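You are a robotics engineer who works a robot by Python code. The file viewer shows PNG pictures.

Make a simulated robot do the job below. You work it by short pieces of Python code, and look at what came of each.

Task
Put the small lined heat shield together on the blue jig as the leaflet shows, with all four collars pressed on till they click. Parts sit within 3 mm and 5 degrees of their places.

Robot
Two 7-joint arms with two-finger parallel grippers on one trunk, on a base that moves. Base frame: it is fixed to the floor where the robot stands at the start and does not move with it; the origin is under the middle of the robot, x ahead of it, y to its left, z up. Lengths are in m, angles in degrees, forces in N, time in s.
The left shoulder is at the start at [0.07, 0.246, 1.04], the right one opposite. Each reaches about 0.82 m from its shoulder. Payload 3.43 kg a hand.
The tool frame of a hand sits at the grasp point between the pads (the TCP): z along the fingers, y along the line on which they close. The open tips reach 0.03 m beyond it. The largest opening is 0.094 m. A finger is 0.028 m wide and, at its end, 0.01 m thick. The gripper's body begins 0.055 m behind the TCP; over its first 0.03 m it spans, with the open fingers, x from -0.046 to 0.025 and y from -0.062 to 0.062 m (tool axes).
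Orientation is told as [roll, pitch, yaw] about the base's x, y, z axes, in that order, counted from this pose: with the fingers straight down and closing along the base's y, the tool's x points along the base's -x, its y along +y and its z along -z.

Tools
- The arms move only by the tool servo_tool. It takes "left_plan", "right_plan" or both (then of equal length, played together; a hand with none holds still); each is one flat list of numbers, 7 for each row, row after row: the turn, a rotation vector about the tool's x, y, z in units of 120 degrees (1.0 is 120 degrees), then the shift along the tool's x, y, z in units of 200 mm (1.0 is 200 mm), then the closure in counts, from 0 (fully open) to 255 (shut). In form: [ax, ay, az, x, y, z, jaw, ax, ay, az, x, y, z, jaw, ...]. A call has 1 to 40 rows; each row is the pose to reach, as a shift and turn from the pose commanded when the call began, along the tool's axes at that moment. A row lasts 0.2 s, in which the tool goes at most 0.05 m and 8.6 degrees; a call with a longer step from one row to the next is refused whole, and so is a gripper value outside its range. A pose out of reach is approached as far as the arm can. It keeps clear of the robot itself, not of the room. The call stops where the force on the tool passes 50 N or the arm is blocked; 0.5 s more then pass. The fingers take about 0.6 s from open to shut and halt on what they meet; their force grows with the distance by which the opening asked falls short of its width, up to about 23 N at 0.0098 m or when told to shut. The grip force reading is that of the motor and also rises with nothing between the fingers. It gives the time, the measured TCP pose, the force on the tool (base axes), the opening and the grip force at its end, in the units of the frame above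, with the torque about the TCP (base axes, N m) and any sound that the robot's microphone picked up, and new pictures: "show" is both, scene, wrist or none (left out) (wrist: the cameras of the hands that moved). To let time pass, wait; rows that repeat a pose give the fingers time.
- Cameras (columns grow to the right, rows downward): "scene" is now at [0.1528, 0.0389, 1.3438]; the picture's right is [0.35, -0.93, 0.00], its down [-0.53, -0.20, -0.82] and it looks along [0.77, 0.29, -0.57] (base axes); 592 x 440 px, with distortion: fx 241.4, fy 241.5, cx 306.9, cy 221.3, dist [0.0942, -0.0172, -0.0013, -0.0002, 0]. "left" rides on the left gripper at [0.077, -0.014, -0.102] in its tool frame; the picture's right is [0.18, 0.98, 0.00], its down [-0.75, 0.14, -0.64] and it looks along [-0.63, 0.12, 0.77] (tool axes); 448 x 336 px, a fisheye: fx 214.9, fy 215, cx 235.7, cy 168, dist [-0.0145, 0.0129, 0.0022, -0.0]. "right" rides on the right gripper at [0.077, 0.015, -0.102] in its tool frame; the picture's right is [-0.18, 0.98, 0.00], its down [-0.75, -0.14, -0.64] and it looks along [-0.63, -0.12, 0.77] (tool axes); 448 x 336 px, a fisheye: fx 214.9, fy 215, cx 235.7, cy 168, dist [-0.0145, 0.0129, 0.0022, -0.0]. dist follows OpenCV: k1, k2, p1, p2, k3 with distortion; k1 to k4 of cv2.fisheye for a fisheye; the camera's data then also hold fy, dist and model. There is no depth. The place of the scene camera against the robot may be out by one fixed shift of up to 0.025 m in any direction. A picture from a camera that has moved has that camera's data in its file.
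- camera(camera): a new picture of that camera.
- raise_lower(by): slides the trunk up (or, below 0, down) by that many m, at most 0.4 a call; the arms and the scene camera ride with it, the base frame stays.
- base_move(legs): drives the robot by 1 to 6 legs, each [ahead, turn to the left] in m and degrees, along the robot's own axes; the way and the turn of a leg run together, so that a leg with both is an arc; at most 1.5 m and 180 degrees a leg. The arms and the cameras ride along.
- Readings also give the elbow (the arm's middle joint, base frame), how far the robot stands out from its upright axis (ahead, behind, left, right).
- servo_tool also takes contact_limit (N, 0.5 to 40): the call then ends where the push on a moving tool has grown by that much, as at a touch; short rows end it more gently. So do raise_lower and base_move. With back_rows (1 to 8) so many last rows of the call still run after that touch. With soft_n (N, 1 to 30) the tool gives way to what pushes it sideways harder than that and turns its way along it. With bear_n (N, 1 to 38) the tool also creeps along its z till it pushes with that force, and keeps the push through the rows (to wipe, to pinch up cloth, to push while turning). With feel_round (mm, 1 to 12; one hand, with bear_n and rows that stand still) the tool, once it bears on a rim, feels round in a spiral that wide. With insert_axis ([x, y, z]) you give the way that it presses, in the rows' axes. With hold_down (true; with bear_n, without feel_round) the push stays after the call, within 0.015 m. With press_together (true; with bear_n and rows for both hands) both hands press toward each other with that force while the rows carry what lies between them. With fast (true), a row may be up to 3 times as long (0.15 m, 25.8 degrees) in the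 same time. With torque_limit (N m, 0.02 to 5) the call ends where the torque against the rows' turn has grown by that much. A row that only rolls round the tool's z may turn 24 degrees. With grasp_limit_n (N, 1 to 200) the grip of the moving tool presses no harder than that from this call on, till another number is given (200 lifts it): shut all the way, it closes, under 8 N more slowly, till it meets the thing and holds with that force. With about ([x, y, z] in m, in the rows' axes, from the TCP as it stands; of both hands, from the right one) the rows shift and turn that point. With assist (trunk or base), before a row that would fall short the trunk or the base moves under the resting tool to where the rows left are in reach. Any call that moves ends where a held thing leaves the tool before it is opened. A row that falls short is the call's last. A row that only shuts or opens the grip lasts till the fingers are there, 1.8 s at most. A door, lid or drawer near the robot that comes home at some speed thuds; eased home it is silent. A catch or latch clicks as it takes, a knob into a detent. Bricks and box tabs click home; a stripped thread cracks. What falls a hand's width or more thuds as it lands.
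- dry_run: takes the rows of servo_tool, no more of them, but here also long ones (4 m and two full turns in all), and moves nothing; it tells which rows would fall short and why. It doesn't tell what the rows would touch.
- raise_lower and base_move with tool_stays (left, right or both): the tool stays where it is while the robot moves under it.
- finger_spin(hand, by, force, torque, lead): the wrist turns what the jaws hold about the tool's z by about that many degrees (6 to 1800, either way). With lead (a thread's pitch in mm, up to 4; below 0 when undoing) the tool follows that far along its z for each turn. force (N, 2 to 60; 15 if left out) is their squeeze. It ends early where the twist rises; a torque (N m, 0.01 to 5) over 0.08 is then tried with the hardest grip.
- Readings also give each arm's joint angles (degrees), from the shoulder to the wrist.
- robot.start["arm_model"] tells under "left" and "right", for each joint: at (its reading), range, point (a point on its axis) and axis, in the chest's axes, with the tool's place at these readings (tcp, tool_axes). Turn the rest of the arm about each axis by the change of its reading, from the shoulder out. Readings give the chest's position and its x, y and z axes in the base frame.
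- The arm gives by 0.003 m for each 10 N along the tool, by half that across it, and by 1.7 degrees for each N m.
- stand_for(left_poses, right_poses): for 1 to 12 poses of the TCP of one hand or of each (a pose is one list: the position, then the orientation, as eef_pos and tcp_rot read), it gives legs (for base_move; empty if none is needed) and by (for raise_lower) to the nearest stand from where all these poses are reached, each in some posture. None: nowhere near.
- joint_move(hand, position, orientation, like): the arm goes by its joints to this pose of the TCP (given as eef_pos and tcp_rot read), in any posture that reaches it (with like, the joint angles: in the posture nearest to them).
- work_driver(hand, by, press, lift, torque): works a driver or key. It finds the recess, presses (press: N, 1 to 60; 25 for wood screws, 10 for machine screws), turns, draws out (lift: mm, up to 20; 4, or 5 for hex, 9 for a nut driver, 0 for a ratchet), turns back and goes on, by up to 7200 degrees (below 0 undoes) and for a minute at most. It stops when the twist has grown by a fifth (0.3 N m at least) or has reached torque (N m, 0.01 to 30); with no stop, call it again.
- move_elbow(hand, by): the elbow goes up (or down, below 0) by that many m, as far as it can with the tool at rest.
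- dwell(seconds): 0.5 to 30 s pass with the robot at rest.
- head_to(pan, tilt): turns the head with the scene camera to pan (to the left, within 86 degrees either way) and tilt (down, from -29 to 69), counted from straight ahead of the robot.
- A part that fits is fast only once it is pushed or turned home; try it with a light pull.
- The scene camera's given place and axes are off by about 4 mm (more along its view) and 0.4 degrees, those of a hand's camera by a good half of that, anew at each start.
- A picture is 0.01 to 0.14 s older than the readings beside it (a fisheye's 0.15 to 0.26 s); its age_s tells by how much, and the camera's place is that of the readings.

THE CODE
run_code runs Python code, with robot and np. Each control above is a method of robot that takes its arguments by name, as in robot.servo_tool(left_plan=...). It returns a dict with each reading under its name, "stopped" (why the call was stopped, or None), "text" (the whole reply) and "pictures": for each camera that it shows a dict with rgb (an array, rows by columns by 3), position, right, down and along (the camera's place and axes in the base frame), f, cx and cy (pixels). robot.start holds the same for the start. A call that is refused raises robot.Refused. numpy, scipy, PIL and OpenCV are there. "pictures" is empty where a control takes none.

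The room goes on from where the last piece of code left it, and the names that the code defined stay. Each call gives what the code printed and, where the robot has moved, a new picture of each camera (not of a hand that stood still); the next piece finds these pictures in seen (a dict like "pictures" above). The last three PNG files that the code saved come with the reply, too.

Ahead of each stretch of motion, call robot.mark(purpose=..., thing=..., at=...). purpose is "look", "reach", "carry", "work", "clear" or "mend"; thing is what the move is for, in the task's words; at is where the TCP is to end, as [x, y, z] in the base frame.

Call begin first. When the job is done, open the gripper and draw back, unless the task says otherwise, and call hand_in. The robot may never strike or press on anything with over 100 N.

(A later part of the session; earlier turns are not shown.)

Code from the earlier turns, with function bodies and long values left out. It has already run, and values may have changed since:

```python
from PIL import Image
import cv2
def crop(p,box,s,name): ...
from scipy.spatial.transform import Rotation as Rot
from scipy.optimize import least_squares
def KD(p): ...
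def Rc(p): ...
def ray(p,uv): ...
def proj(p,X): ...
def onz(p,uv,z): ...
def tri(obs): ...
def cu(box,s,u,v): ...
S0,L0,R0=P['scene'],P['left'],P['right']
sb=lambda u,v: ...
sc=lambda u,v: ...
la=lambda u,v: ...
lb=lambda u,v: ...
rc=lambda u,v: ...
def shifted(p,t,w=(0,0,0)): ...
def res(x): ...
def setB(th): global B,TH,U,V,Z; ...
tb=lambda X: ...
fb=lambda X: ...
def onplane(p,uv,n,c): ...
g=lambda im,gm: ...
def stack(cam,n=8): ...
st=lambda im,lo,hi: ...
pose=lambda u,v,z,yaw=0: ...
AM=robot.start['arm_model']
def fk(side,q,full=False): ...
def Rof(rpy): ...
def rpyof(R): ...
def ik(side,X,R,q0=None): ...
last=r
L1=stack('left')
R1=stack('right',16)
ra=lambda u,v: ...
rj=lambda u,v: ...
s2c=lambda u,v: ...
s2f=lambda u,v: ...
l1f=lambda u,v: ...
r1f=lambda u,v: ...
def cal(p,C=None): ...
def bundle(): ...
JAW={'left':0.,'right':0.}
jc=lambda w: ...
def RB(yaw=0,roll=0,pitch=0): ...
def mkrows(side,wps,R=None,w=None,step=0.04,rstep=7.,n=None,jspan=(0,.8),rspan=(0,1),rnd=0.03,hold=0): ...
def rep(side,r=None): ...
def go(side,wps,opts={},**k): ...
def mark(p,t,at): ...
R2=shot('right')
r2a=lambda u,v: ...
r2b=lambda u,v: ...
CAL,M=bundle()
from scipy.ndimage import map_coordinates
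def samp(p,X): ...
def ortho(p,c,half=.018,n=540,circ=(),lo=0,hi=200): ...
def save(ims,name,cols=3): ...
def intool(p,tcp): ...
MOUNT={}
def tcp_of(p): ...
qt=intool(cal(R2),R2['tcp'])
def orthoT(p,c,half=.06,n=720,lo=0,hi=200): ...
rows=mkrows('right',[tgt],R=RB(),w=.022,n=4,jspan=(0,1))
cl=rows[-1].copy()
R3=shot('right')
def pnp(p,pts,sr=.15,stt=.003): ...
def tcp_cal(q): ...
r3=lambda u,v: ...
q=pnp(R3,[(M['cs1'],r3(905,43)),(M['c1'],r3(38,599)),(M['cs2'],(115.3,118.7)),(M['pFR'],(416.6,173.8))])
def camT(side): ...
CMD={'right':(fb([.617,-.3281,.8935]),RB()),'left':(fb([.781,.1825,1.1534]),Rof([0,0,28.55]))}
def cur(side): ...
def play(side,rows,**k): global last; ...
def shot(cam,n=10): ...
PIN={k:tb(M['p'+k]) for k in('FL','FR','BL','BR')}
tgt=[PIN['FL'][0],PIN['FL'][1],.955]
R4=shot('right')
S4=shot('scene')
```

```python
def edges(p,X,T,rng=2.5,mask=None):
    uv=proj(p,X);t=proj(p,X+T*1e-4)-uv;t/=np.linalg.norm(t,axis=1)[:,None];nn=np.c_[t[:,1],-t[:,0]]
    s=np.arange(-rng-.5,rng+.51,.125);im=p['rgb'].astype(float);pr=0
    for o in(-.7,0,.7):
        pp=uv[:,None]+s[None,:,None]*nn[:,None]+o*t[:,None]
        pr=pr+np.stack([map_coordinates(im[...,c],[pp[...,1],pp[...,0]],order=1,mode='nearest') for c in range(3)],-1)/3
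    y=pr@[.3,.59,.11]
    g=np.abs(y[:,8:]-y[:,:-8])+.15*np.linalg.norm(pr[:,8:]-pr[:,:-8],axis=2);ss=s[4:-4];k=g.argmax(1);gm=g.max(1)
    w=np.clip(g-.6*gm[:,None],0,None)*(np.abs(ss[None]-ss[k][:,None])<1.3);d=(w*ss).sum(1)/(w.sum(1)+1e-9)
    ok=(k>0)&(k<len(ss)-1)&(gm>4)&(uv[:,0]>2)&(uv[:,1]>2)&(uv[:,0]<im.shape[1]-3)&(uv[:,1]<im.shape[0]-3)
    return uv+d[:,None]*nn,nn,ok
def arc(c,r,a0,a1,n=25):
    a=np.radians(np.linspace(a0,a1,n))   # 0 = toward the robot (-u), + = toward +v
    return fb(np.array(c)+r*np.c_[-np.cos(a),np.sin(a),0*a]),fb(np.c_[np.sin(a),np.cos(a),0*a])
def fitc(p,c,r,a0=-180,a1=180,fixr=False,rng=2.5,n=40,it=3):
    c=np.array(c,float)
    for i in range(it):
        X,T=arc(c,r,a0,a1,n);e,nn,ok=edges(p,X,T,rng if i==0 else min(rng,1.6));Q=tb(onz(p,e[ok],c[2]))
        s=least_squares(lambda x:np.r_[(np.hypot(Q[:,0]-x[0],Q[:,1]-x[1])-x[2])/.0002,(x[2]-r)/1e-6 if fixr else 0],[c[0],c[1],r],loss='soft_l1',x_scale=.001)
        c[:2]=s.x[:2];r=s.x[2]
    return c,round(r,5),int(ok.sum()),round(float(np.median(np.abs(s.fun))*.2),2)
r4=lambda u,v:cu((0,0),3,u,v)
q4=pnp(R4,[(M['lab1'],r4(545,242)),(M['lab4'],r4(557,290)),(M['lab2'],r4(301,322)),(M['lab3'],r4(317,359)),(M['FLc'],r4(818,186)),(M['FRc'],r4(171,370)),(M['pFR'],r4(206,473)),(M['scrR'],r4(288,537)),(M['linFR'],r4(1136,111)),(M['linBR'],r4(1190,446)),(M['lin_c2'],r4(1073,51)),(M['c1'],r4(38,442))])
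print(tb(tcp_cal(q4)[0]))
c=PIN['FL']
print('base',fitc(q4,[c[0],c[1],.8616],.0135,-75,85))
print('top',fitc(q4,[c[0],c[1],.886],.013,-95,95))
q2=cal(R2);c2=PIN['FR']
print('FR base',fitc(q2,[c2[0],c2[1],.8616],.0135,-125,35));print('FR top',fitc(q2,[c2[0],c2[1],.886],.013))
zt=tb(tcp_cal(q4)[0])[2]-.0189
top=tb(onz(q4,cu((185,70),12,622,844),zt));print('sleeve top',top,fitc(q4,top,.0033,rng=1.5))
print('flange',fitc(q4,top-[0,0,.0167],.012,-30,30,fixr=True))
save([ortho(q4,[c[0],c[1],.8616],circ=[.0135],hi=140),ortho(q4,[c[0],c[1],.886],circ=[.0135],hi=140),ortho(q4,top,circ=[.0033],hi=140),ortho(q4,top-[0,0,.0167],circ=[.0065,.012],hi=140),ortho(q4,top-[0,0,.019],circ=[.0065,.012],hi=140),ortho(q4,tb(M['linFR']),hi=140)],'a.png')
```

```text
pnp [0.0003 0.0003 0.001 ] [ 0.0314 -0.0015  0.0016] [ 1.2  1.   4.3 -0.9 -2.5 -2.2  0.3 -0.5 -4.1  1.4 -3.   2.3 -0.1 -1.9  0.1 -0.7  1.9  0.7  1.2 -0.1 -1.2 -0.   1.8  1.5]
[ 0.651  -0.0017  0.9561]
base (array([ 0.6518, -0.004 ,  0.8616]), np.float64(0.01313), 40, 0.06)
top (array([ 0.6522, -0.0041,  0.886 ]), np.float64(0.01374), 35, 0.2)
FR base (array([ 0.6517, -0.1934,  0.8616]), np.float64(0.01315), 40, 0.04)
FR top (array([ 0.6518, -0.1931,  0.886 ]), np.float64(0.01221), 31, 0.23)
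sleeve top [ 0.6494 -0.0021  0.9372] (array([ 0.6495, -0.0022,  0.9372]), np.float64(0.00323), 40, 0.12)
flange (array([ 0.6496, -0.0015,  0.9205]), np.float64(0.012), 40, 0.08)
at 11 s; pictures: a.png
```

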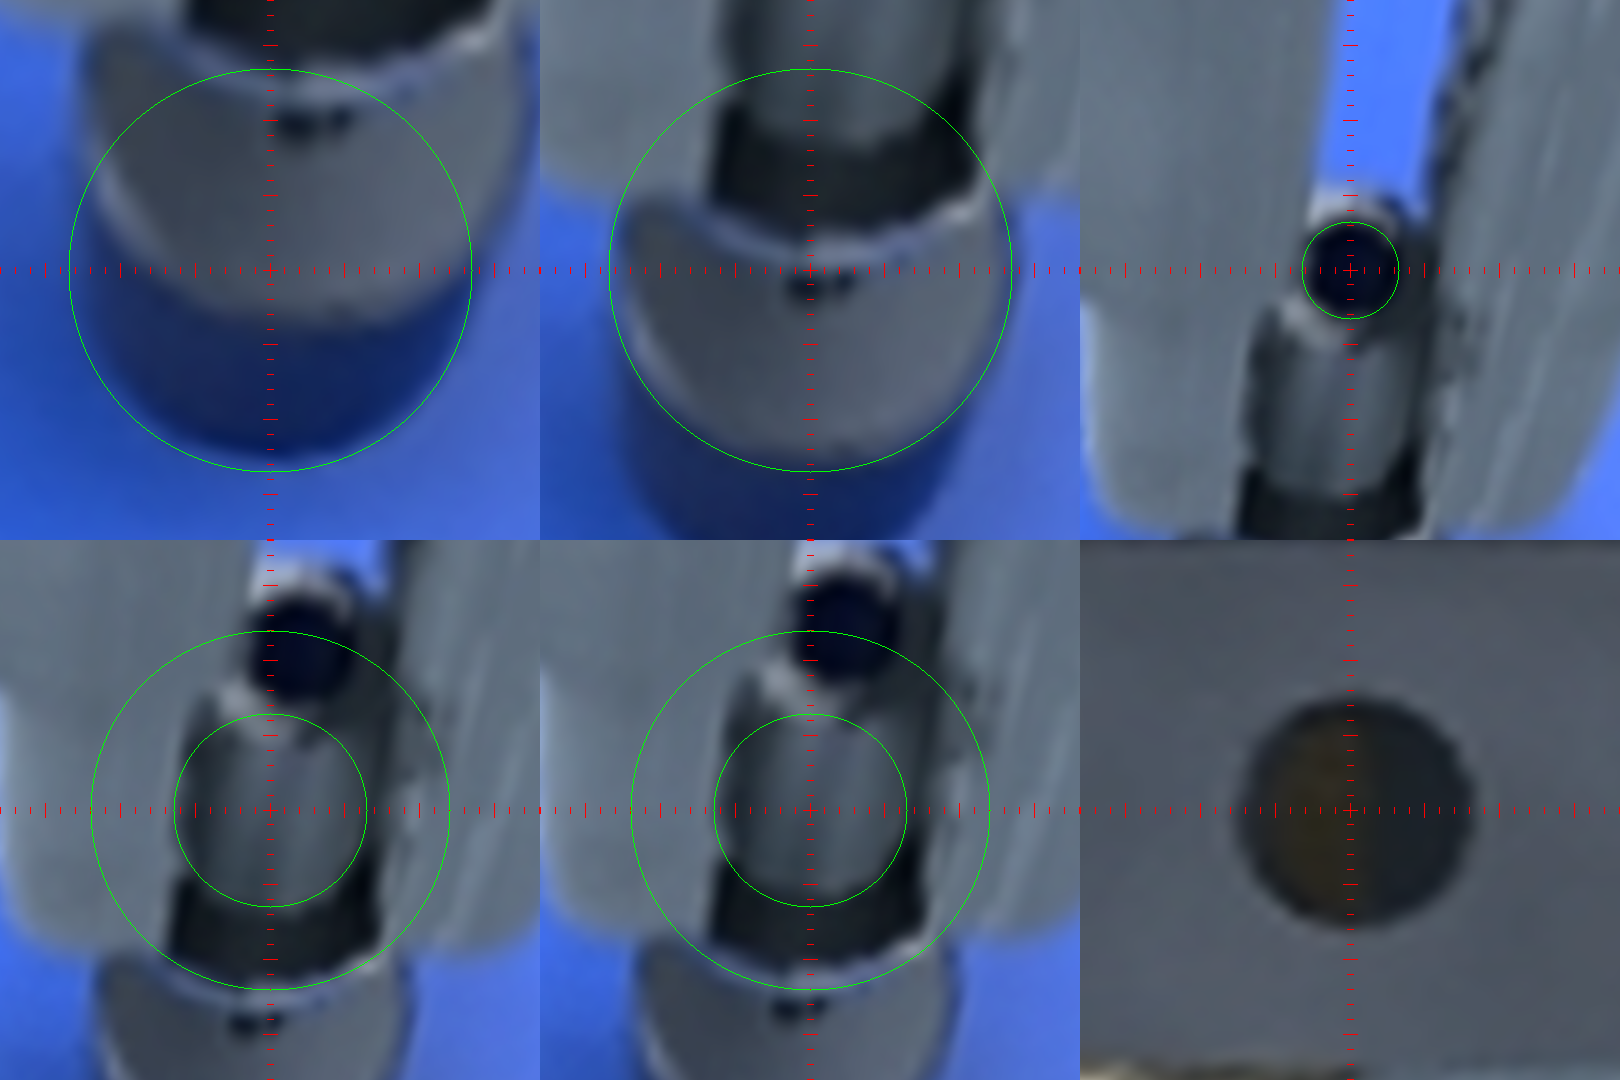

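```python
def rel(side,d): return tb(CMD[side][0])+np.array(d)
tgt=rel('right',[.0023,-.0019,-.011]);mark('carry','sleeve',tgt);go('right',[tgt],n=2)
R5=shot('right');print(tb(R5['tcp'][0]))
def seg(a,b,n=20,m=.05):
    a,b=np.array(a),np.array(b);t=np.linspace(m,1-m,n)[:,None];return fb(a+(b-a)*t),fb(np.tile((b-a)/np.linalg.norm(b-a),(n,1)))
def cam_at(p,X,Rt):
    t,Rm=MOUNT[p['cam']];q=dict(p);q['position']=X+Rt@t;q['right'],q['down'],q['along']=(Rt@Rm).T;return cal(q)
def gmask(w):
    m=np.zeros((336,448),np.uint8);cv2.fillPoly(m,[np.array([(100,208),(370,178),(410,260),(420,336),(70,336)],np.int32)],1)
    for sg in(1,-1):
        pts=[(x,sg*y,z) for x in(-.015,.016) for y,z in((w/2-.001,.031),(w/2+.011,.031),(w/2+.017,.012),(w/2+.02,-.05),(w/2-.001,-.05))]
        cv2.fillConvexPoly(m,cv2.convexHull(proj(camT('right'),np.array(pts)).astype(np.int32)),1)
    pts=[(x,y,z) for x in(-.016,.018) for y in(-.013,.013) for z in(0,.042)]
    cv2.fillConvexPoly(m,cv2.convexHull(proj(camT('right'),np.array(pts)).astype(np.int32)),1)
    return cv2.dilate(m,np.ones((5,5),np.uint8))
def jigmodel(q):
    cp=tb(q['position']);cs=[]
    for k,c in PIN.items():
        a=np.degrees(np.arctan2(cp[1]-c[1],-(cp[0]-c[0])));cs.append(arc([c[0],c[1],.8616],.013,a-75,a+75,24))
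    L=[tb(M['lab%d'%i]) for i in(1,2,3,4)]
    cs+=[seg(L[0],L[1],25),seg(L[1],L[2],6,.2),seg(L[2],L[3],25),seg(L[3],L[0],6,.2)]
    return np.vstack([c[0] for c in cs]),np.vstack([c[1] for c in cs])
def track(q,model,mask,sr=.12,stt=.002,rngs=(3,2,1.2),name=None):
    x=np.zeros(6)
    for rng in rngs:
        qq=shifted(q,x[:3],x[3:]);X,T=model(qq);e,nn,ok=edges(qq,X,T,rng)
        ii=np.clip(e.round().astype(int),0,[mask.shape[1]-1,mask.shape[0]-1]);ok&=mask[ii[:,1],ii[:,0]]==0
        s=least_squares(lambda x:np.r_[((proj(shifted(q,x[:3],x[3:]),X[ok])-e[ok])*nn[ok]).sum(1)/.5,x[:3]/stt,x[3:]/np.radians(sr)],x,x_scale=.001,loss='soft_l1');x=s.x
    qq=shifted(q,x[:3],x[3:]);print('track',tb(x[:3]),np.degrees(tb(x[3:])).round(2),ok.sum(),'med px',np.median(np.abs(s.fun[:-6])*.5).round(2),'tcp',tb(tcp_cal(qq)[0]) if q['cam']!='scene' else '')
    if name:
        im=cv2.resize(st(q['rgb'],0,190),None,fx=4,fy=4,interpolation=cv2.INTER_CUBIC)
        for a,b in zip(proj(qq,X[ok]),e[ok]): cv2.circle(im,tuple(int(v) for v in (b*4+2)),1,(255,0,0),-1);cv2.circle(im,tuple(int(v) for v in (a*4+2)),1,(0,255,0),-1)
        Image.fromarray(im[:950]).save(name)
    return qq
GM=gmask(.013)
q4b=track(cam_at(R4,fb([.6515,-.0036,.955]),RB()),jigmodel,GM)
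q5=track(cam_at(R5,*CMD['right']),jigmodel,GM,name='a.png')
def sleeve_off(q,k,zt,uv):
    c=PIN[k];b=fitc(q,[c[0],c[1],.8616],.013,-70,80,fixr=True)
    top=tb(onz(q,uv,tb(tcp_cal(q)[0])[2]-zt));t=fitc(q,top,.0033,rng=1.8);print('post',b,'sleeve',t,'corr',(b[0]-t[0])[:2]);return (b[0]-t[0])[:2],t[0]
UVS=cu((185,70),12,622,844)
sleeve_off(q4b,'FL',.0189,UVS);sleeve_off(q5,'FL',.0189,UVS)
```

```text
right t 11.6 pos [ 0.6535 -0.0063  0.9444] rpy [ 0.  -0.1 -0. ] F [ 0.5  0.2 -0.9] T [ 0.02  0.01 -0.01] open 0.0128 grip 23.6 stop None
   > right joints allow a turn about the tool's z of: [110.0, -330.0]
   cmd [ 0.6538 -0.0055  0.944 ]
[ 0.653  -0.0035  0.9456]
track [-0.0001  0.0023  0.0009] [-0.05  0.05  0.07] 118 med px 0.14 tcp [ 0.6514 -0.0013  0.9559]
track [-0.0004  0.0014  0.002 ] [-0.04  0.    0.08] 109 med px 0.16 tcp [ 0.6534 -0.0041  0.9461]
post (array([ 0.6516, -0.0035,  0.8616]), np.float64(0.013), 40, 0.07) sleeve (array([ 0.6498, -0.0018,  0.937 ]), np.float64(0.00322), 40, 0.12) corr [ 0.0019 -0.0018]
post (array([ 0.6517, -0.0036,  0.8616]), np.float64(0.013), 40, 0.12) sleeve (array([ 0.6519, -0.0045,  0.9272]), np.float64(0.00322), 40, 0.09) corr [-0.0002  0.001 ]
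at 12 s; pictures: scene, right, a.png
```

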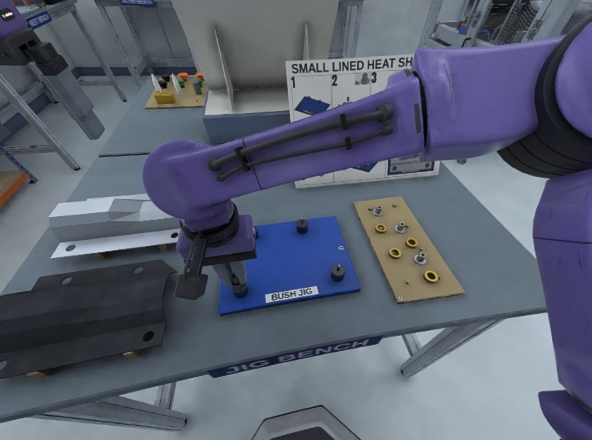

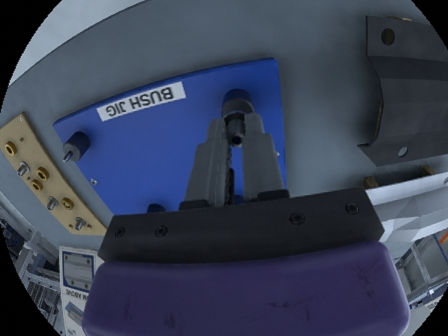

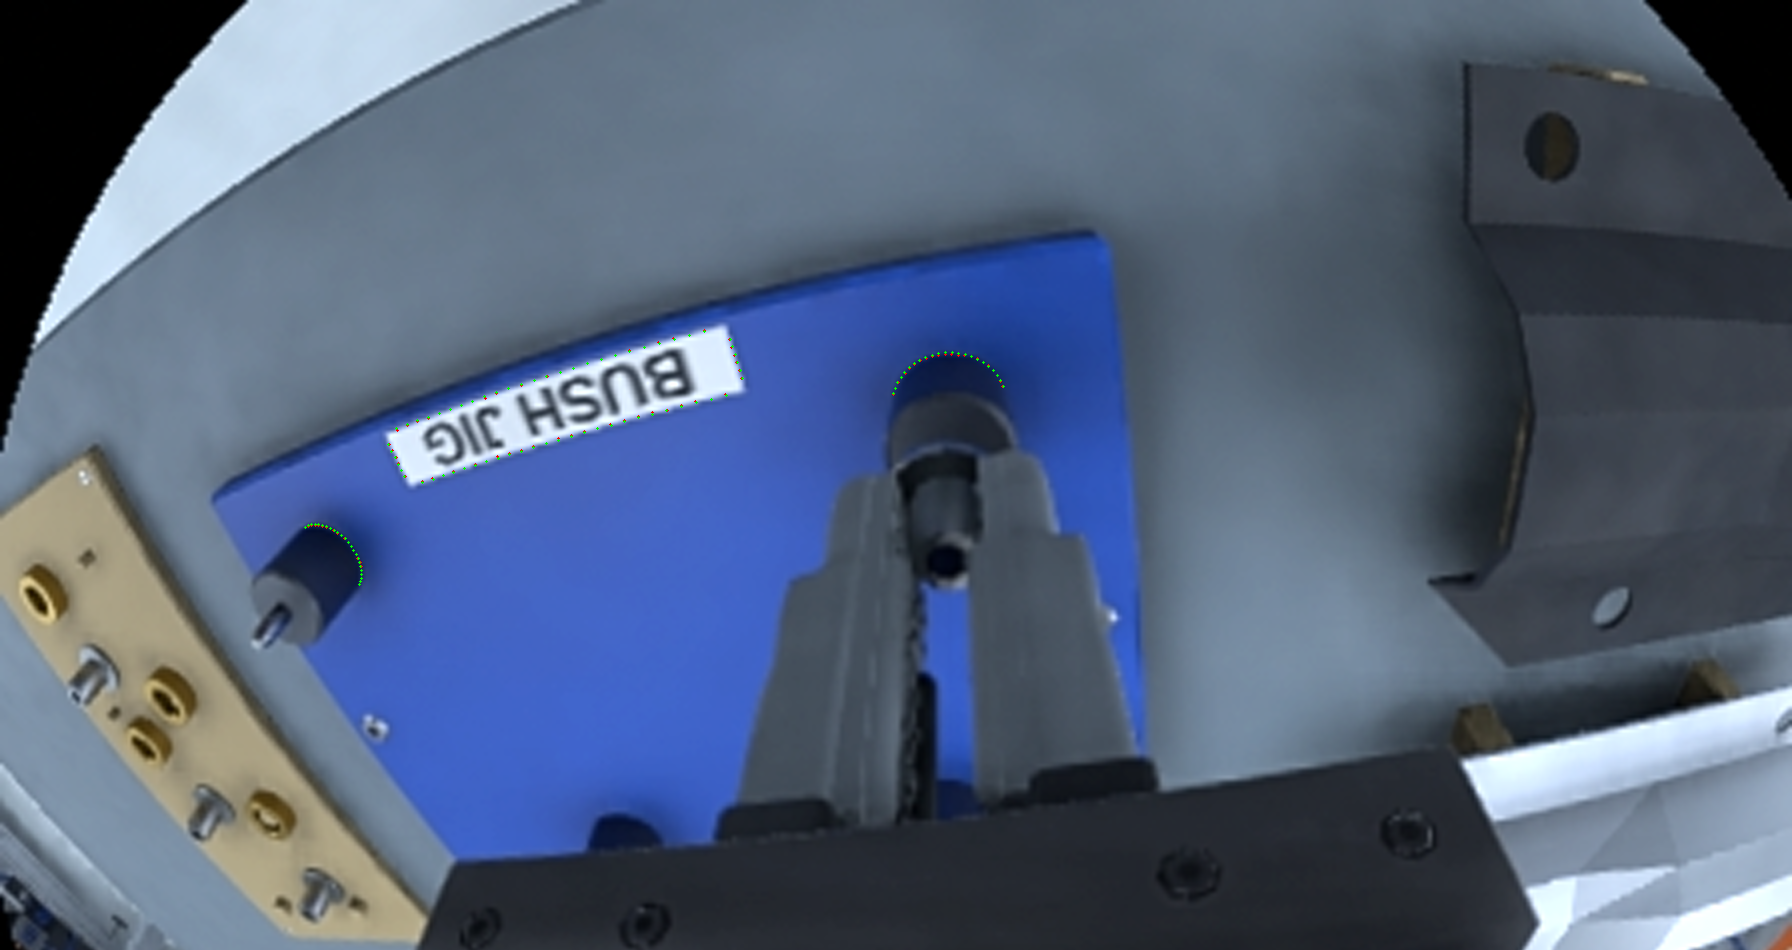

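```python
tgt=rel('right',[-.0001,.0007,-.022]);mark('carry','sleeve',tgt)
def lin(side,pts,w=None):
    X,R=CMD[side];return np.array([np.r_[0,0,0,R.T@fb(p)/.2,JAW[side] if w is None else jc(w)] for p in pts])
rows=lin('right',[[-.0001,.0007,-z] for z in(.002,.005,.009,.013,.017,.020,.022)])
play('right',rows,contact_limit=4)
R6=shot('right');print(tb(R6['tcp'][0]))
q6=track(cal(R6),jigmodel,GM);sleeve_off(q6,'FL',.0189,UVS);crop(st(R6['rgb'],0,160),(185,70,285,170),10,'a.png')
```

```text
right t 13.0 pos [ 0.6542 -0.0069  0.9374] rpy [0.1 0.2 0.1] F [-1.9  1.   0.4] T [ 0.05  0.1  -0.01] open 0.0128 grip 22.9 stop stopped in row 5 (right hand): the force on the tool changed by as much as was asked; the commanded pose now lies on the row's line, as far along as the tool got
   > right joints allow a turn about the tool's z of: [110.0, -330.0]
   > stopped in row 5 (right hand): the force on the tool changed by as much as was asked; the commanded pose now lies on the row's line, as far along as the tool got
   cmd [ 0.6537 -0.0048  0.922 ]
[ 0.6535 -0.0027  0.9384]
track [-0.0001 -0.0006 -0.0003] [ 0.01  0.01 -0.02] 105 med px 0.16 tcp [ 0.6533 -0.0033  0.9381]
post (array([ 0.6516, -0.0035,  0.8616]), np.float64(0.013), 36, 0.06) sleeve (array([ 0.6518, -0.0038,  0.9192]), np.float64(0.00322), 40, 0.04) corr [-0.0002  0.0003]
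at 13 s; pictures: scene, right, a.png
```

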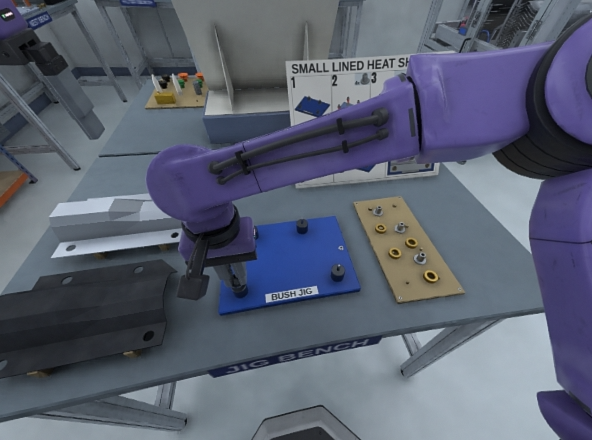

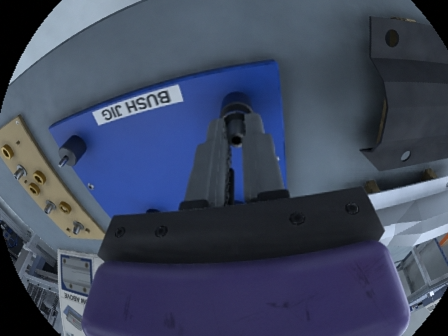

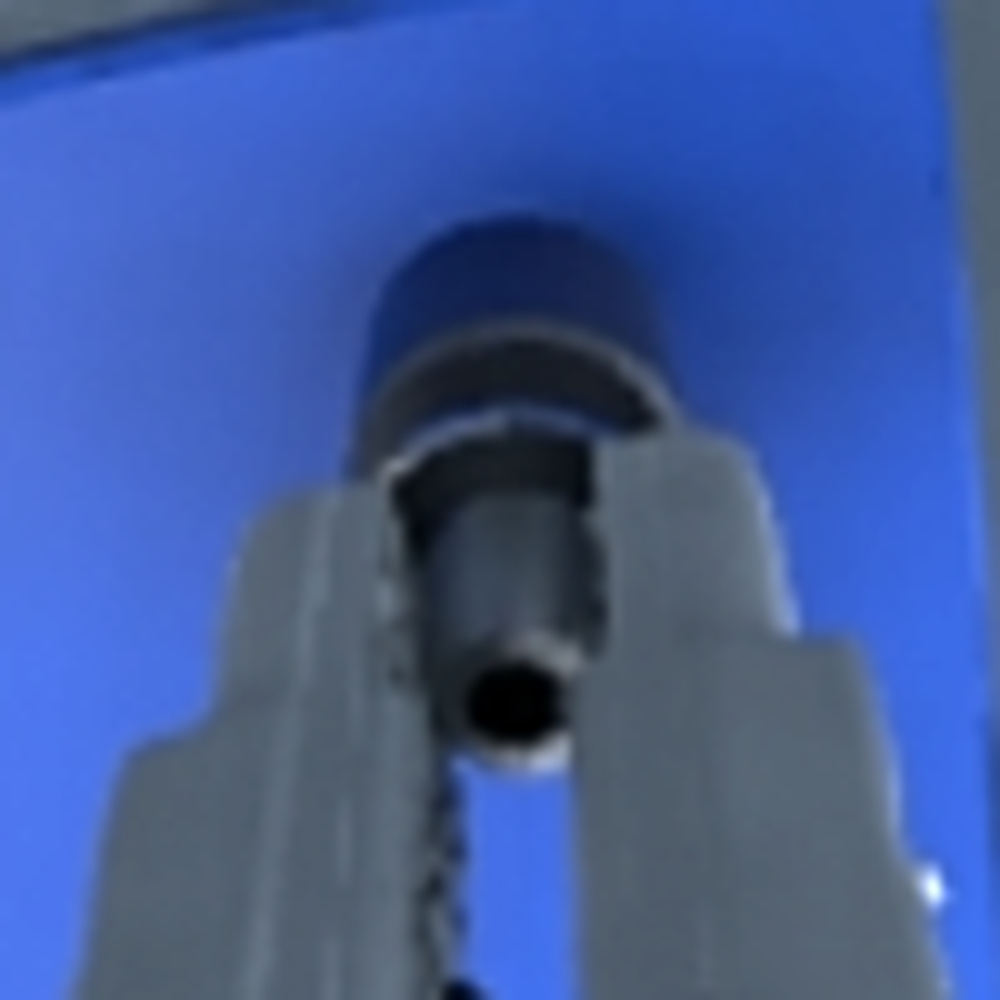

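```python
CMD['right']=(fb([.6537,-.0035,.9381]),RB())
tgt=rel('right',[-.0006,.0002,-.016]);mark('carry','sleeve',tgt)
rows=lin('right',[[-.0006,.0002,-z] for z in(.001,.004,.008,.011,.014,.016)])
play('right',rows,contact_limit=7)
R7=shot('right');print(tb(R7['tcp'][0]))
q7=track(cal(R7),jigmodel,GM);sleeve_off(q7,'FL',.0189,UVS);crop(st(R7['rgb'],0,160),(185,70,285,170),10,'a.png')
```

```text
right t 14.9 pos [ 0.6535 -0.0061  0.9257] rpy [ 0.1  0.1 -0.1] F [-1.   2.8 -0.3] T [0.07 0.07 0.01] open 0.0128 grip 22.8 stop stopped in row 6 (right hand): the force on the tool changed by as much as was asked; the commanded pose now lies on the row's line, as far along as the tool got
   > right joints allow a turn about the tool's z of: [110.0, -330.0]
   > stopped in row 6 (right hand): the force on the tool changed by as much as was asked; the commanded pose now lies on the row's line, as far along as the tool got
   cmd [ 0.6531 -0.0033  0.9221]
[ 0.6533 -0.004   0.9264]
track [0.     0.0006 0.0006] [-0.   -0.    0.01] 100 med px 0.17 tcp [ 0.6534 -0.0034  0.927 ]
post (array([ 0.6516, -0.0034,  0.8616]), np.float64(0.013), 39, 0.07) sleeve (array([ 0.6518, -0.0038,  0.9081]), np.float64(0.00318), 40, 0.12) corr [-0.0001  0.0004]
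at 15 s; pictures: scene, right, a.png
```

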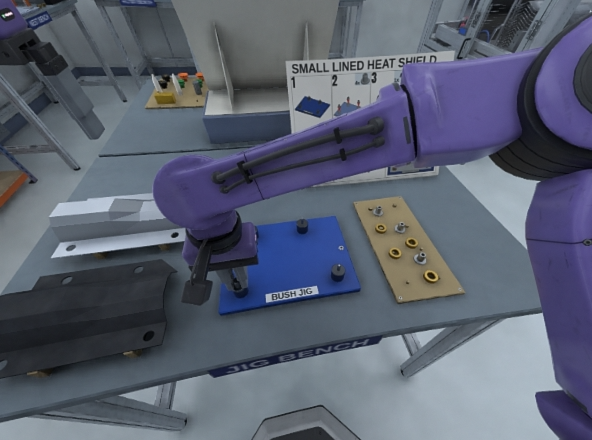

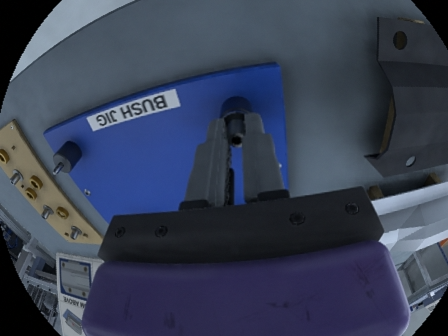

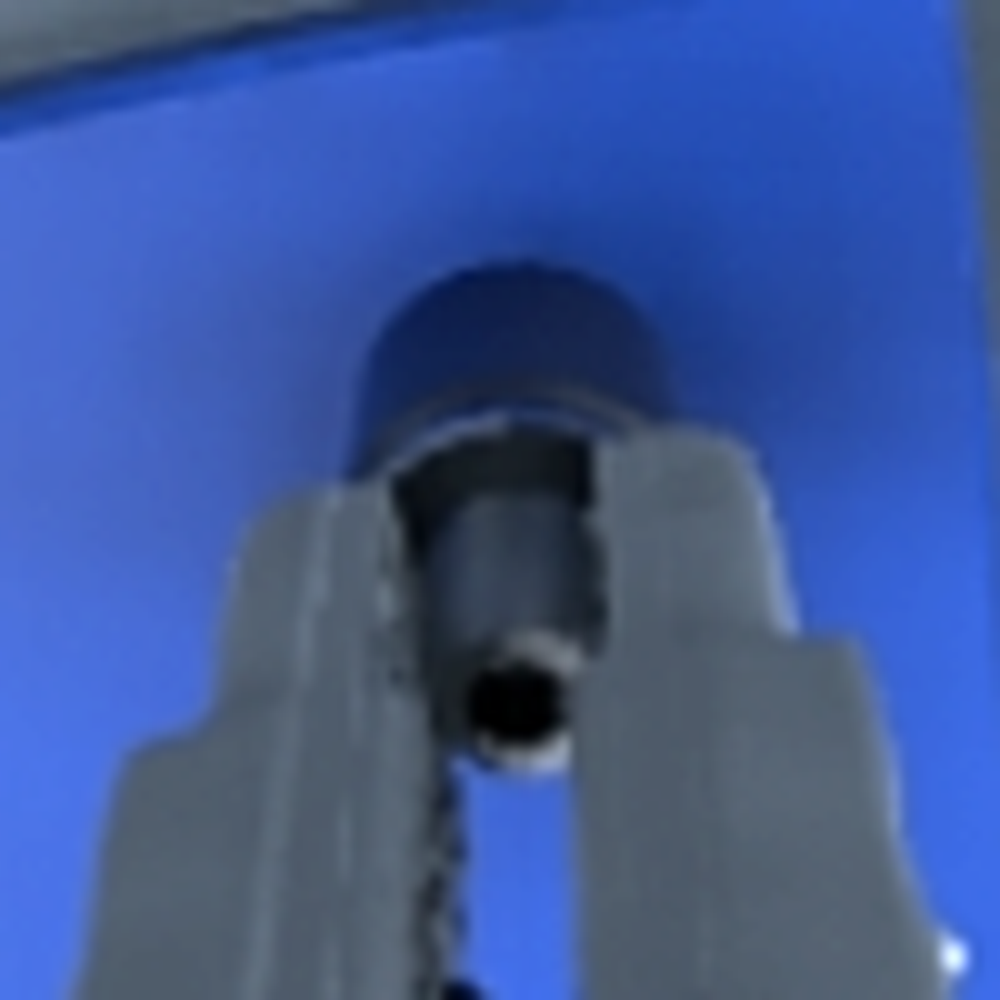

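```python
CMD['right']=(fb([.6535,-.0038,.927]),RB())
SL={k:tb(M[k]) for k in('s1','s2','s3','s4')};CO={k:tb(M[k]) for k in('c1','c2','c3','c4')}
def release_and_go(thing,nxt,tgt,w0,w1,zup=.975):
    p=tb(CMD['right'][0]);mark('clear',thing,p)
    play('right',lin('right',[[0,0,0]],w=w0))
    mark('reach',nxt,tgt)
    go('right',[[p[0],p[1],zup],[tgt[0],tgt[1],zup],tgt],R=RB(),w=w1,rnd=.035,jspan=(.1,.7))
release_and_go('sleeve','sleeve',[SL['s2'][0]+.0005,SL['s2'][1],.8945],.028,.028)
R8=shot('right');S8=shot('scene');print(tb(R8['tcp'][0]));crop(R8,(130,20,350,220),5,'a.png');crop(S8,(210,205,370,320),8,'b.png')
```

```text
right t 15.5 pos [ 0.6554 -0.0068  0.9255] rpy [ 0.1  0.2 -0.2] F [1.  0.5 0. ] T [-0.   -0.01  0.  ] open 0.0276 grip 0.0 stop None
   > left_mean force: [0.04, 0.06, 0.22]
   > right_mean force: [-1.43, 0.47, 0.61]
   > right joints allow a turn about the tool's z of: [110.0, -330.0]
   cmd [ 0.6535 -0.0038  0.927 ]
right t 19.6 pos [ 0.6642 -0.383   0.894 ] rpy [-0.2  0.1 -0.1] F [-0.2  0.1  0.7] T [-0.01 -0.02 -0.02] open 0.0276 grip 0.0 stop None
   > right joints allow a turn about the tool's z of: [110.0, -250.0]
   cmd [ 0.6639 -0.3784  0.8945]
[ 0.6644 -0.3815  0.8957]
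at 20 s; pictures: scene, right, a.png, b.png
```

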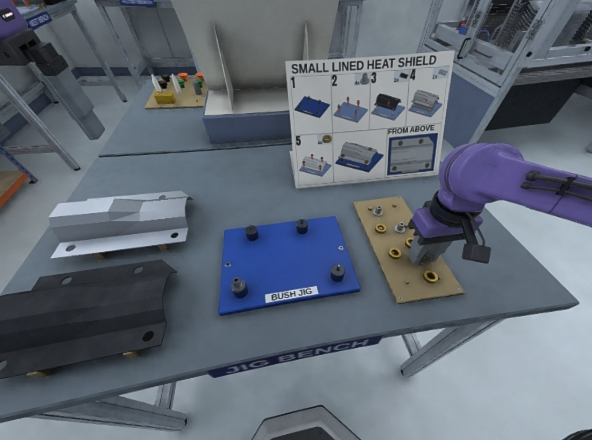

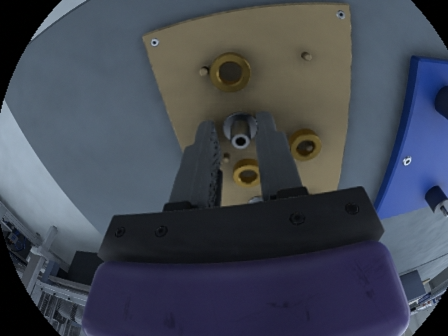

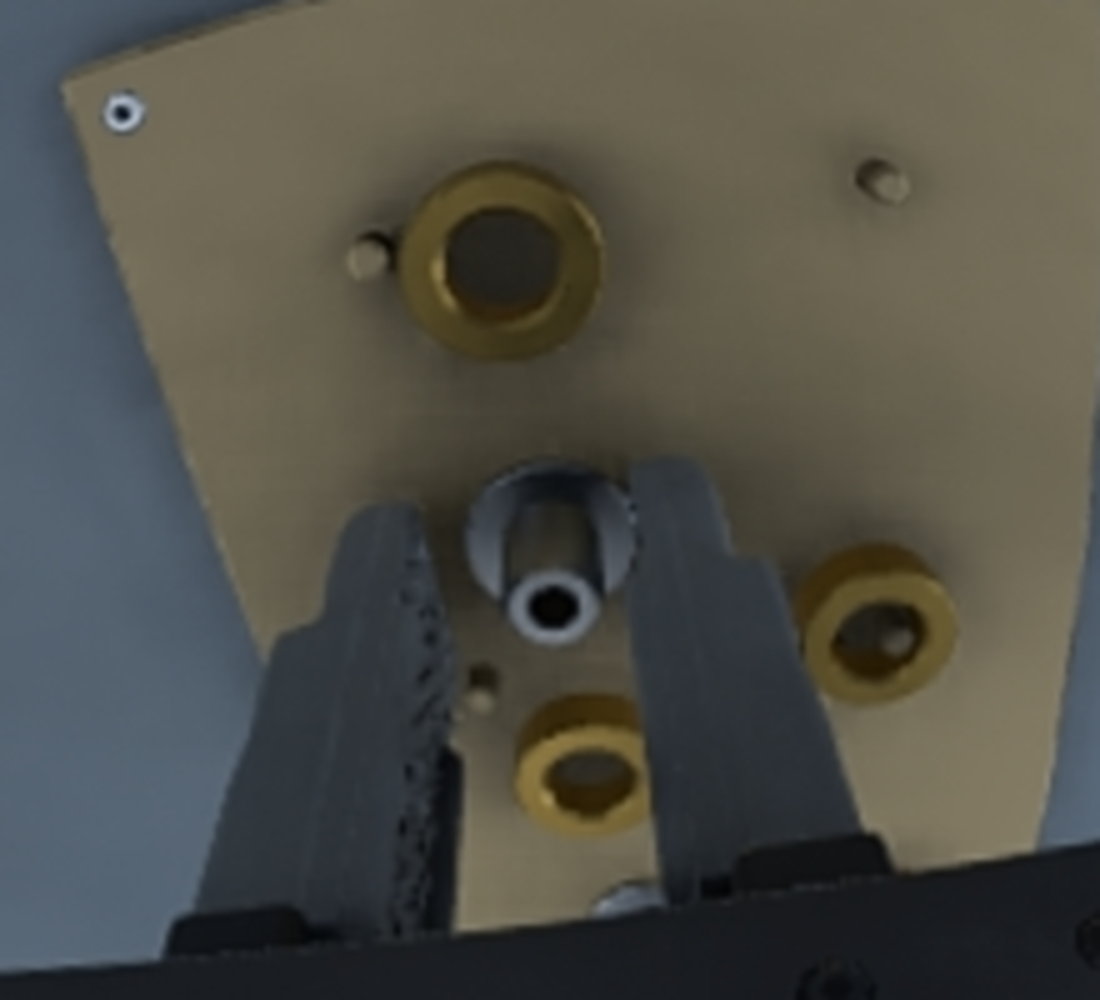

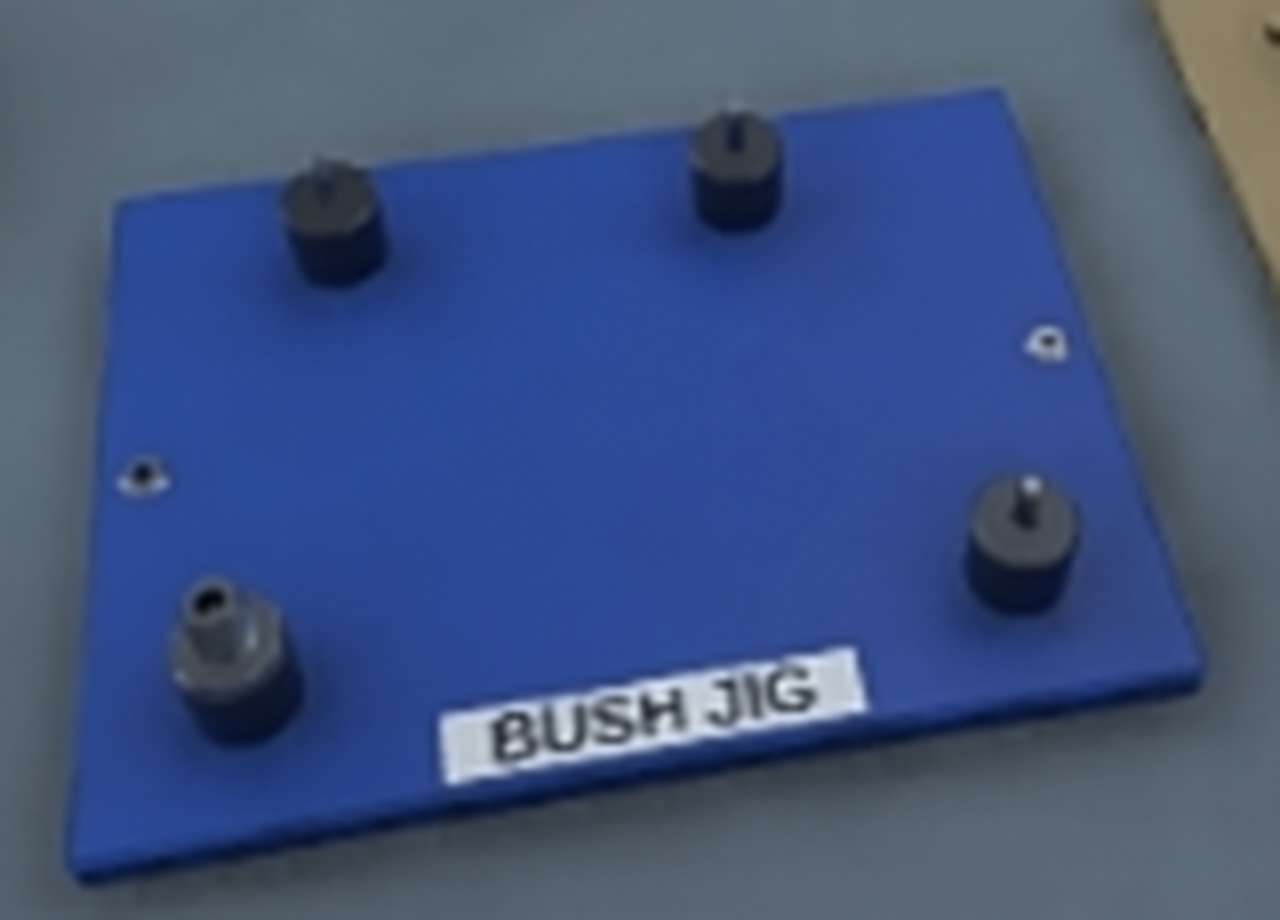

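```python
r8=lambda u,v:cu((130,20),5,u,v)
q8=pnp(R8,[(M['cs2'],r8(122,113)),(M['c1'],r8(500,266)),(M['c2'],r8(880,633)),(M['s2'],r8(553,607)),(M['c3'],r8(590,778)),(M['cs1'],(340.6,14.4)),(M['scrR'],(407.3,161.2))])
X=tb(tcp_cal(q8)[0]);top=fitc(q8,SL['s2'],.0033)[0];print(X,top)
print('collar outer',fitc(q8,CO['c1'],.0122),'inner',fitc(q8,CO['c1']-[0,0,.0015],.007))
d=top-X;d[2]=.8942-X[2];d[0]+=.0012;print(d)
def grip_carry(d,thing,tgt,zup=.975,wmid=.018):
    mark('reach',thing,rel('right',d))
    play('right',np.vstack([lin('right',[d],w=wmid),lin('right',[d],w=0)]));p=tb(CMD['right'][0])
    assert last['right_opening']>.008
    mark('carry',thing,tgt);go('right',[[p[0],p[1],zup],[tgt[0],tgt[1],zup],tgt],rnd=.04)
assert np.abs(d).max()<.006
CMD['right']=(fb(X),RB())
grip_carry(d,'sleeve',[PIN['FR'][0]+.001,PIN['FR'][1]-.0008,.945])
R9=shot('right');q9=track(cal(R9),jigmodel,GM,name='a.png');sleeve_off(q9,'FR',.0189,UVS);crop(st(R9['rgb'],0,160),(185,70,285,170),10,'b.png')
```

```text
pnp [-0.0004  0.0022 -0.0017] [-0.2972  0.0611 -0.0299] [ 1.4 -1.1  1.   0.7 -0.5  2.5 -1.6  0.2  0.4  1.5  0.5 -1.9 -1.9 -2.8]
[ 0.6638 -0.3799  0.894 ] [ 0.6635 -0.3781  0.8752]
collar outer (array([ 0.6217, -0.3771,  0.8628]), np.float64(0.01221), 39, 0.16) inner (array([ 0.6212, -0.3768,  0.8613]), np.float64(0.00751), 40, 0.13)
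[0.0009 0.0018 0.0002]
right t 20.1 pos [ 0.6665 -0.3803  0.8949] rpy [-0.2  0.1 -0.1] F [-0.4 -0.3 -0.2] T [ 0.02 -0.01  0.01] open 0.0128 grip 22.5 stop None
   > right joints allow a turn about the tool's z of: [110.0, -250.0]
   cmd [ 0.6647 -0.3781  0.8942]
right t 22.5 pos [ 0.6526 -0.1945  0.9453] rpy [-0.2  0.1 -0.1] F [-0.3  0.1 -0.8] T [ 0.01 -0.    0.03] open 0.0128 grip 22.7 stop None
   > right joints allow a turn about the tool's z of: [120.0, -320.0]
   cmd [ 0.6524 -0.1944  0.945 ]
track [-0.0002  0.0008 -0.0015] [-0.07  0.06  0.1 ] 118 med px 0.18 tcp [ 0.6526 -0.1923  0.9447]
post (array([ 0.6514, -0.1938,  0.8616]), np.float64(0.013), 40, 0.06) sleeve (array([ 0.6515, -0.1929,  0.9258]), np.float64(0.00322), 40, 0.13) corr [-0.0001 -0.0008]
at 23 s; pictures: scene, right, a.png, b.png
```

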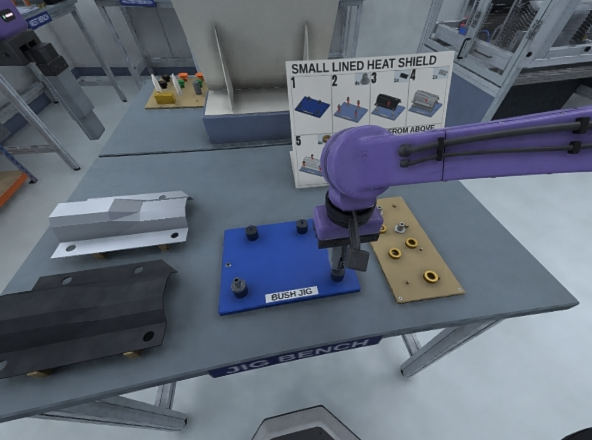

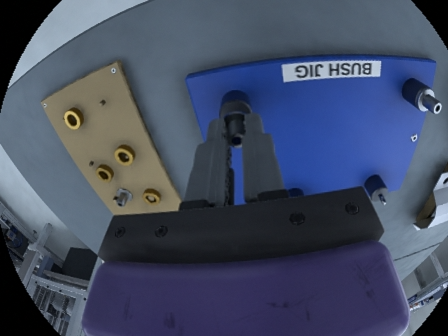

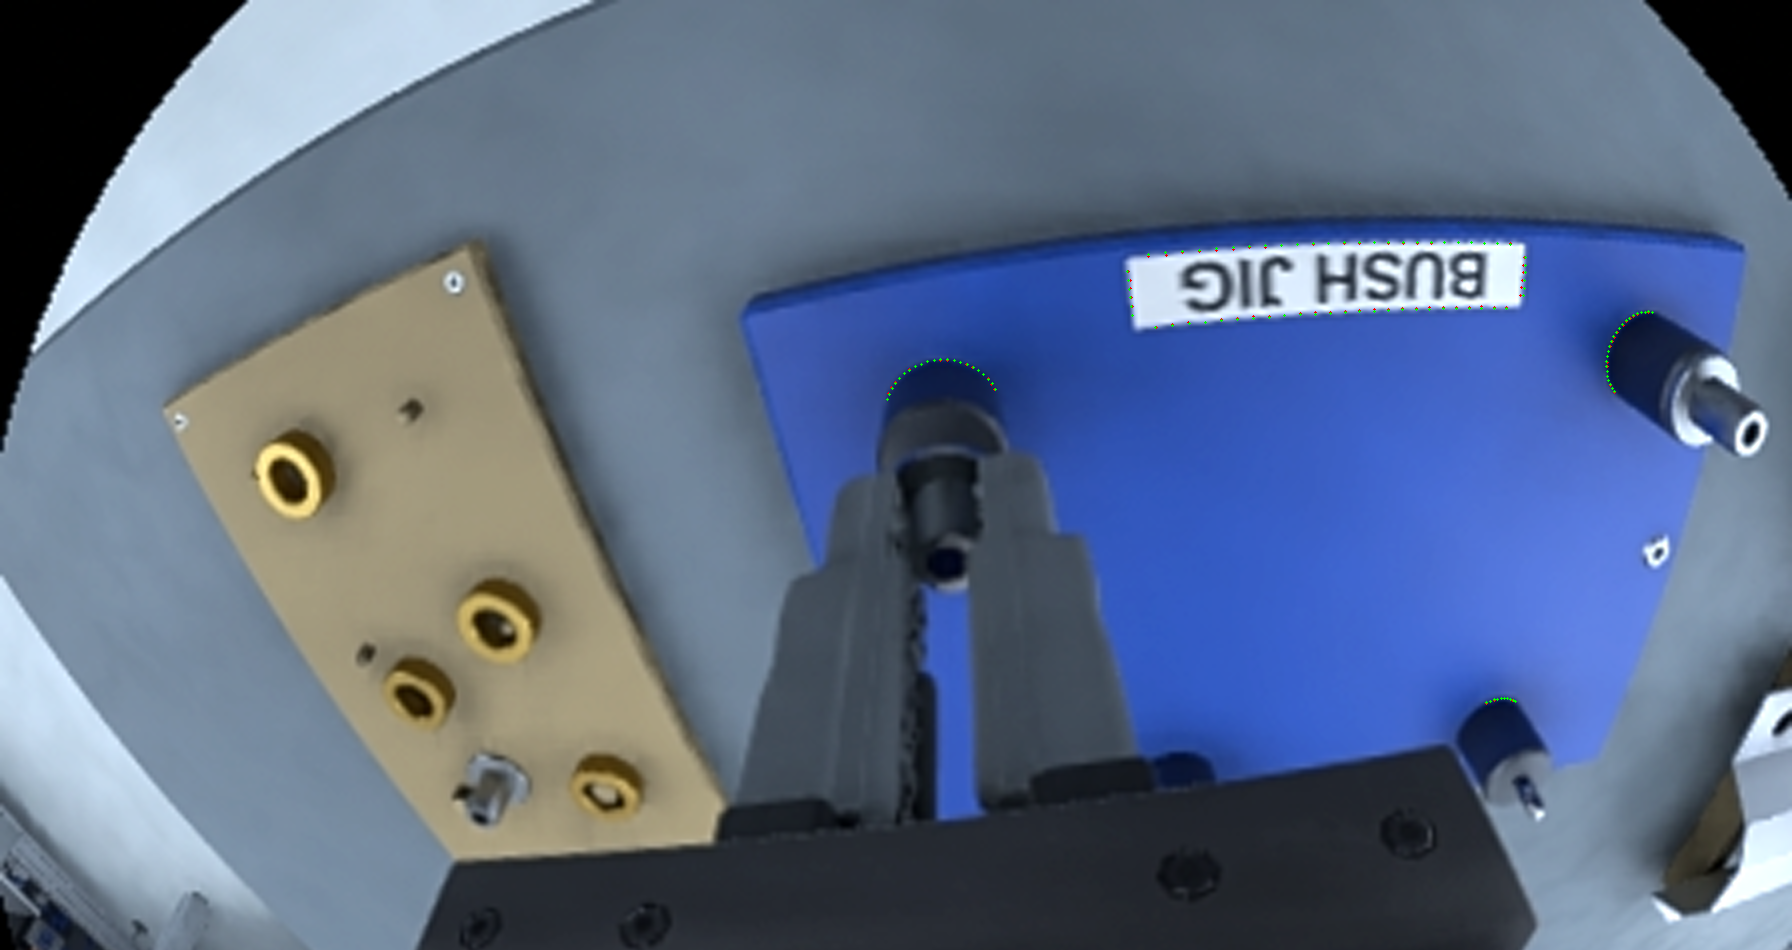

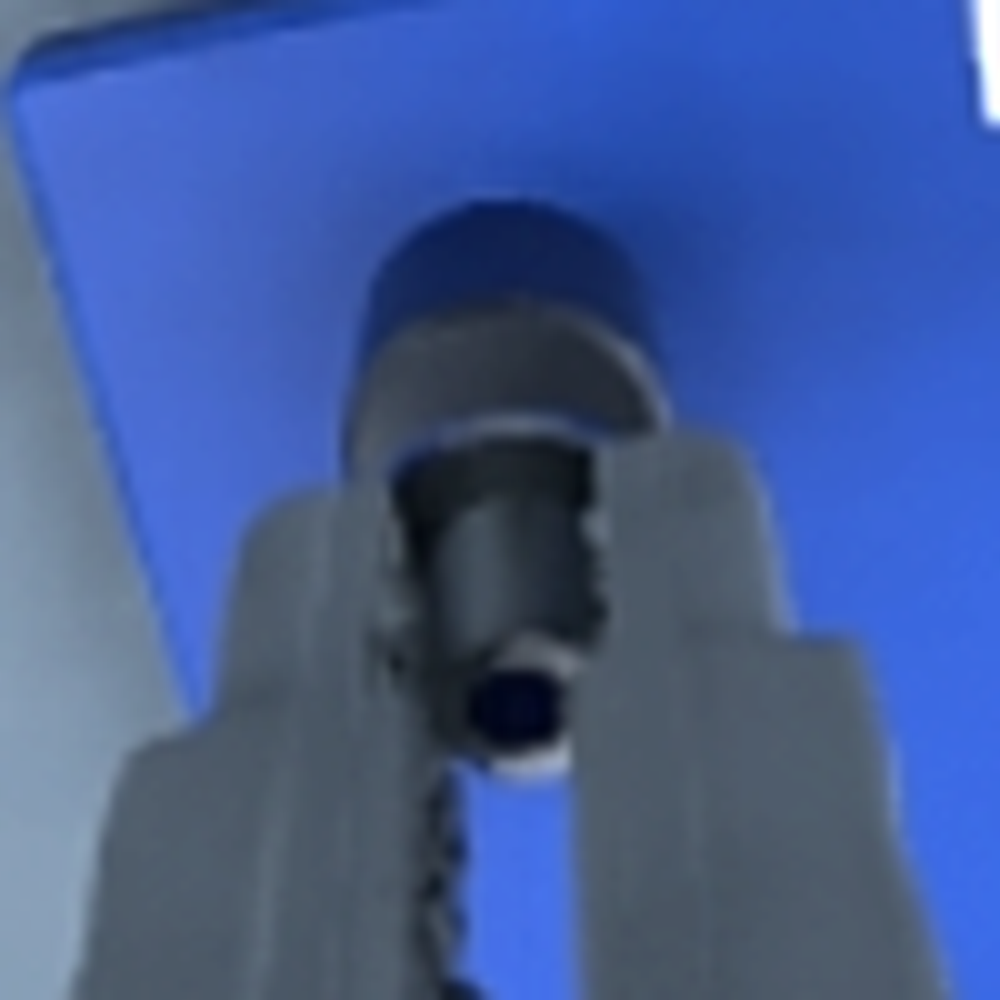

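```python
def put_sleeve(k,d,depth):
    global Rl,ql
    mark('carry','sleeve',rel('right',[d[0],d[1],-depth]))
    play('right',lin('right',[[d[0],d[1],-z] for z in(.0015,.005,.009,.013,depth-.002,depth)]),contact_limit=8)
    Rl=shot('right');ql=track(cal(Rl),jigmodel,GM);sleeve_off(ql,k,.0189,UVS);crop(st(Rl['rgb'],0,160),(185,70,285,170),8,'a.png')
    CMD['right']=(tcp_cal(ql)[0],RB())
put_sleeve('FR',[-.0003,-.0004],.0187)
```

```text
right t 24.1 pos [ 0.6537 -0.1966  0.9277] rpy [-0.2  0.2 -0.1] F [-3.1  1.4  0.8] T [ 0.04  0.07 -0.01] open 0.0128 grip 22.7 stop None
   > right joints allow a turn about the tool's z of: [120.0, -320.0]
   cmd [ 0.6521 -0.1948  0.9263]
track [ 0.0006 -0.001   0.    ] [-0.14  0.06  0.04] 109 med px 0.19 tcp [ 0.6528 -0.1934  0.9282]
post (array([ 0.6514, -0.1937,  0.8616]), np.float64(0.013), 40, 0.07) sleeve (array([ 0.6517, -0.194 ,  0.9093]), np.float64(0.00316), 40, 0.15) corr [-0.0003  0.0003]
at 24 s; pictures: scene, right, a.png
```

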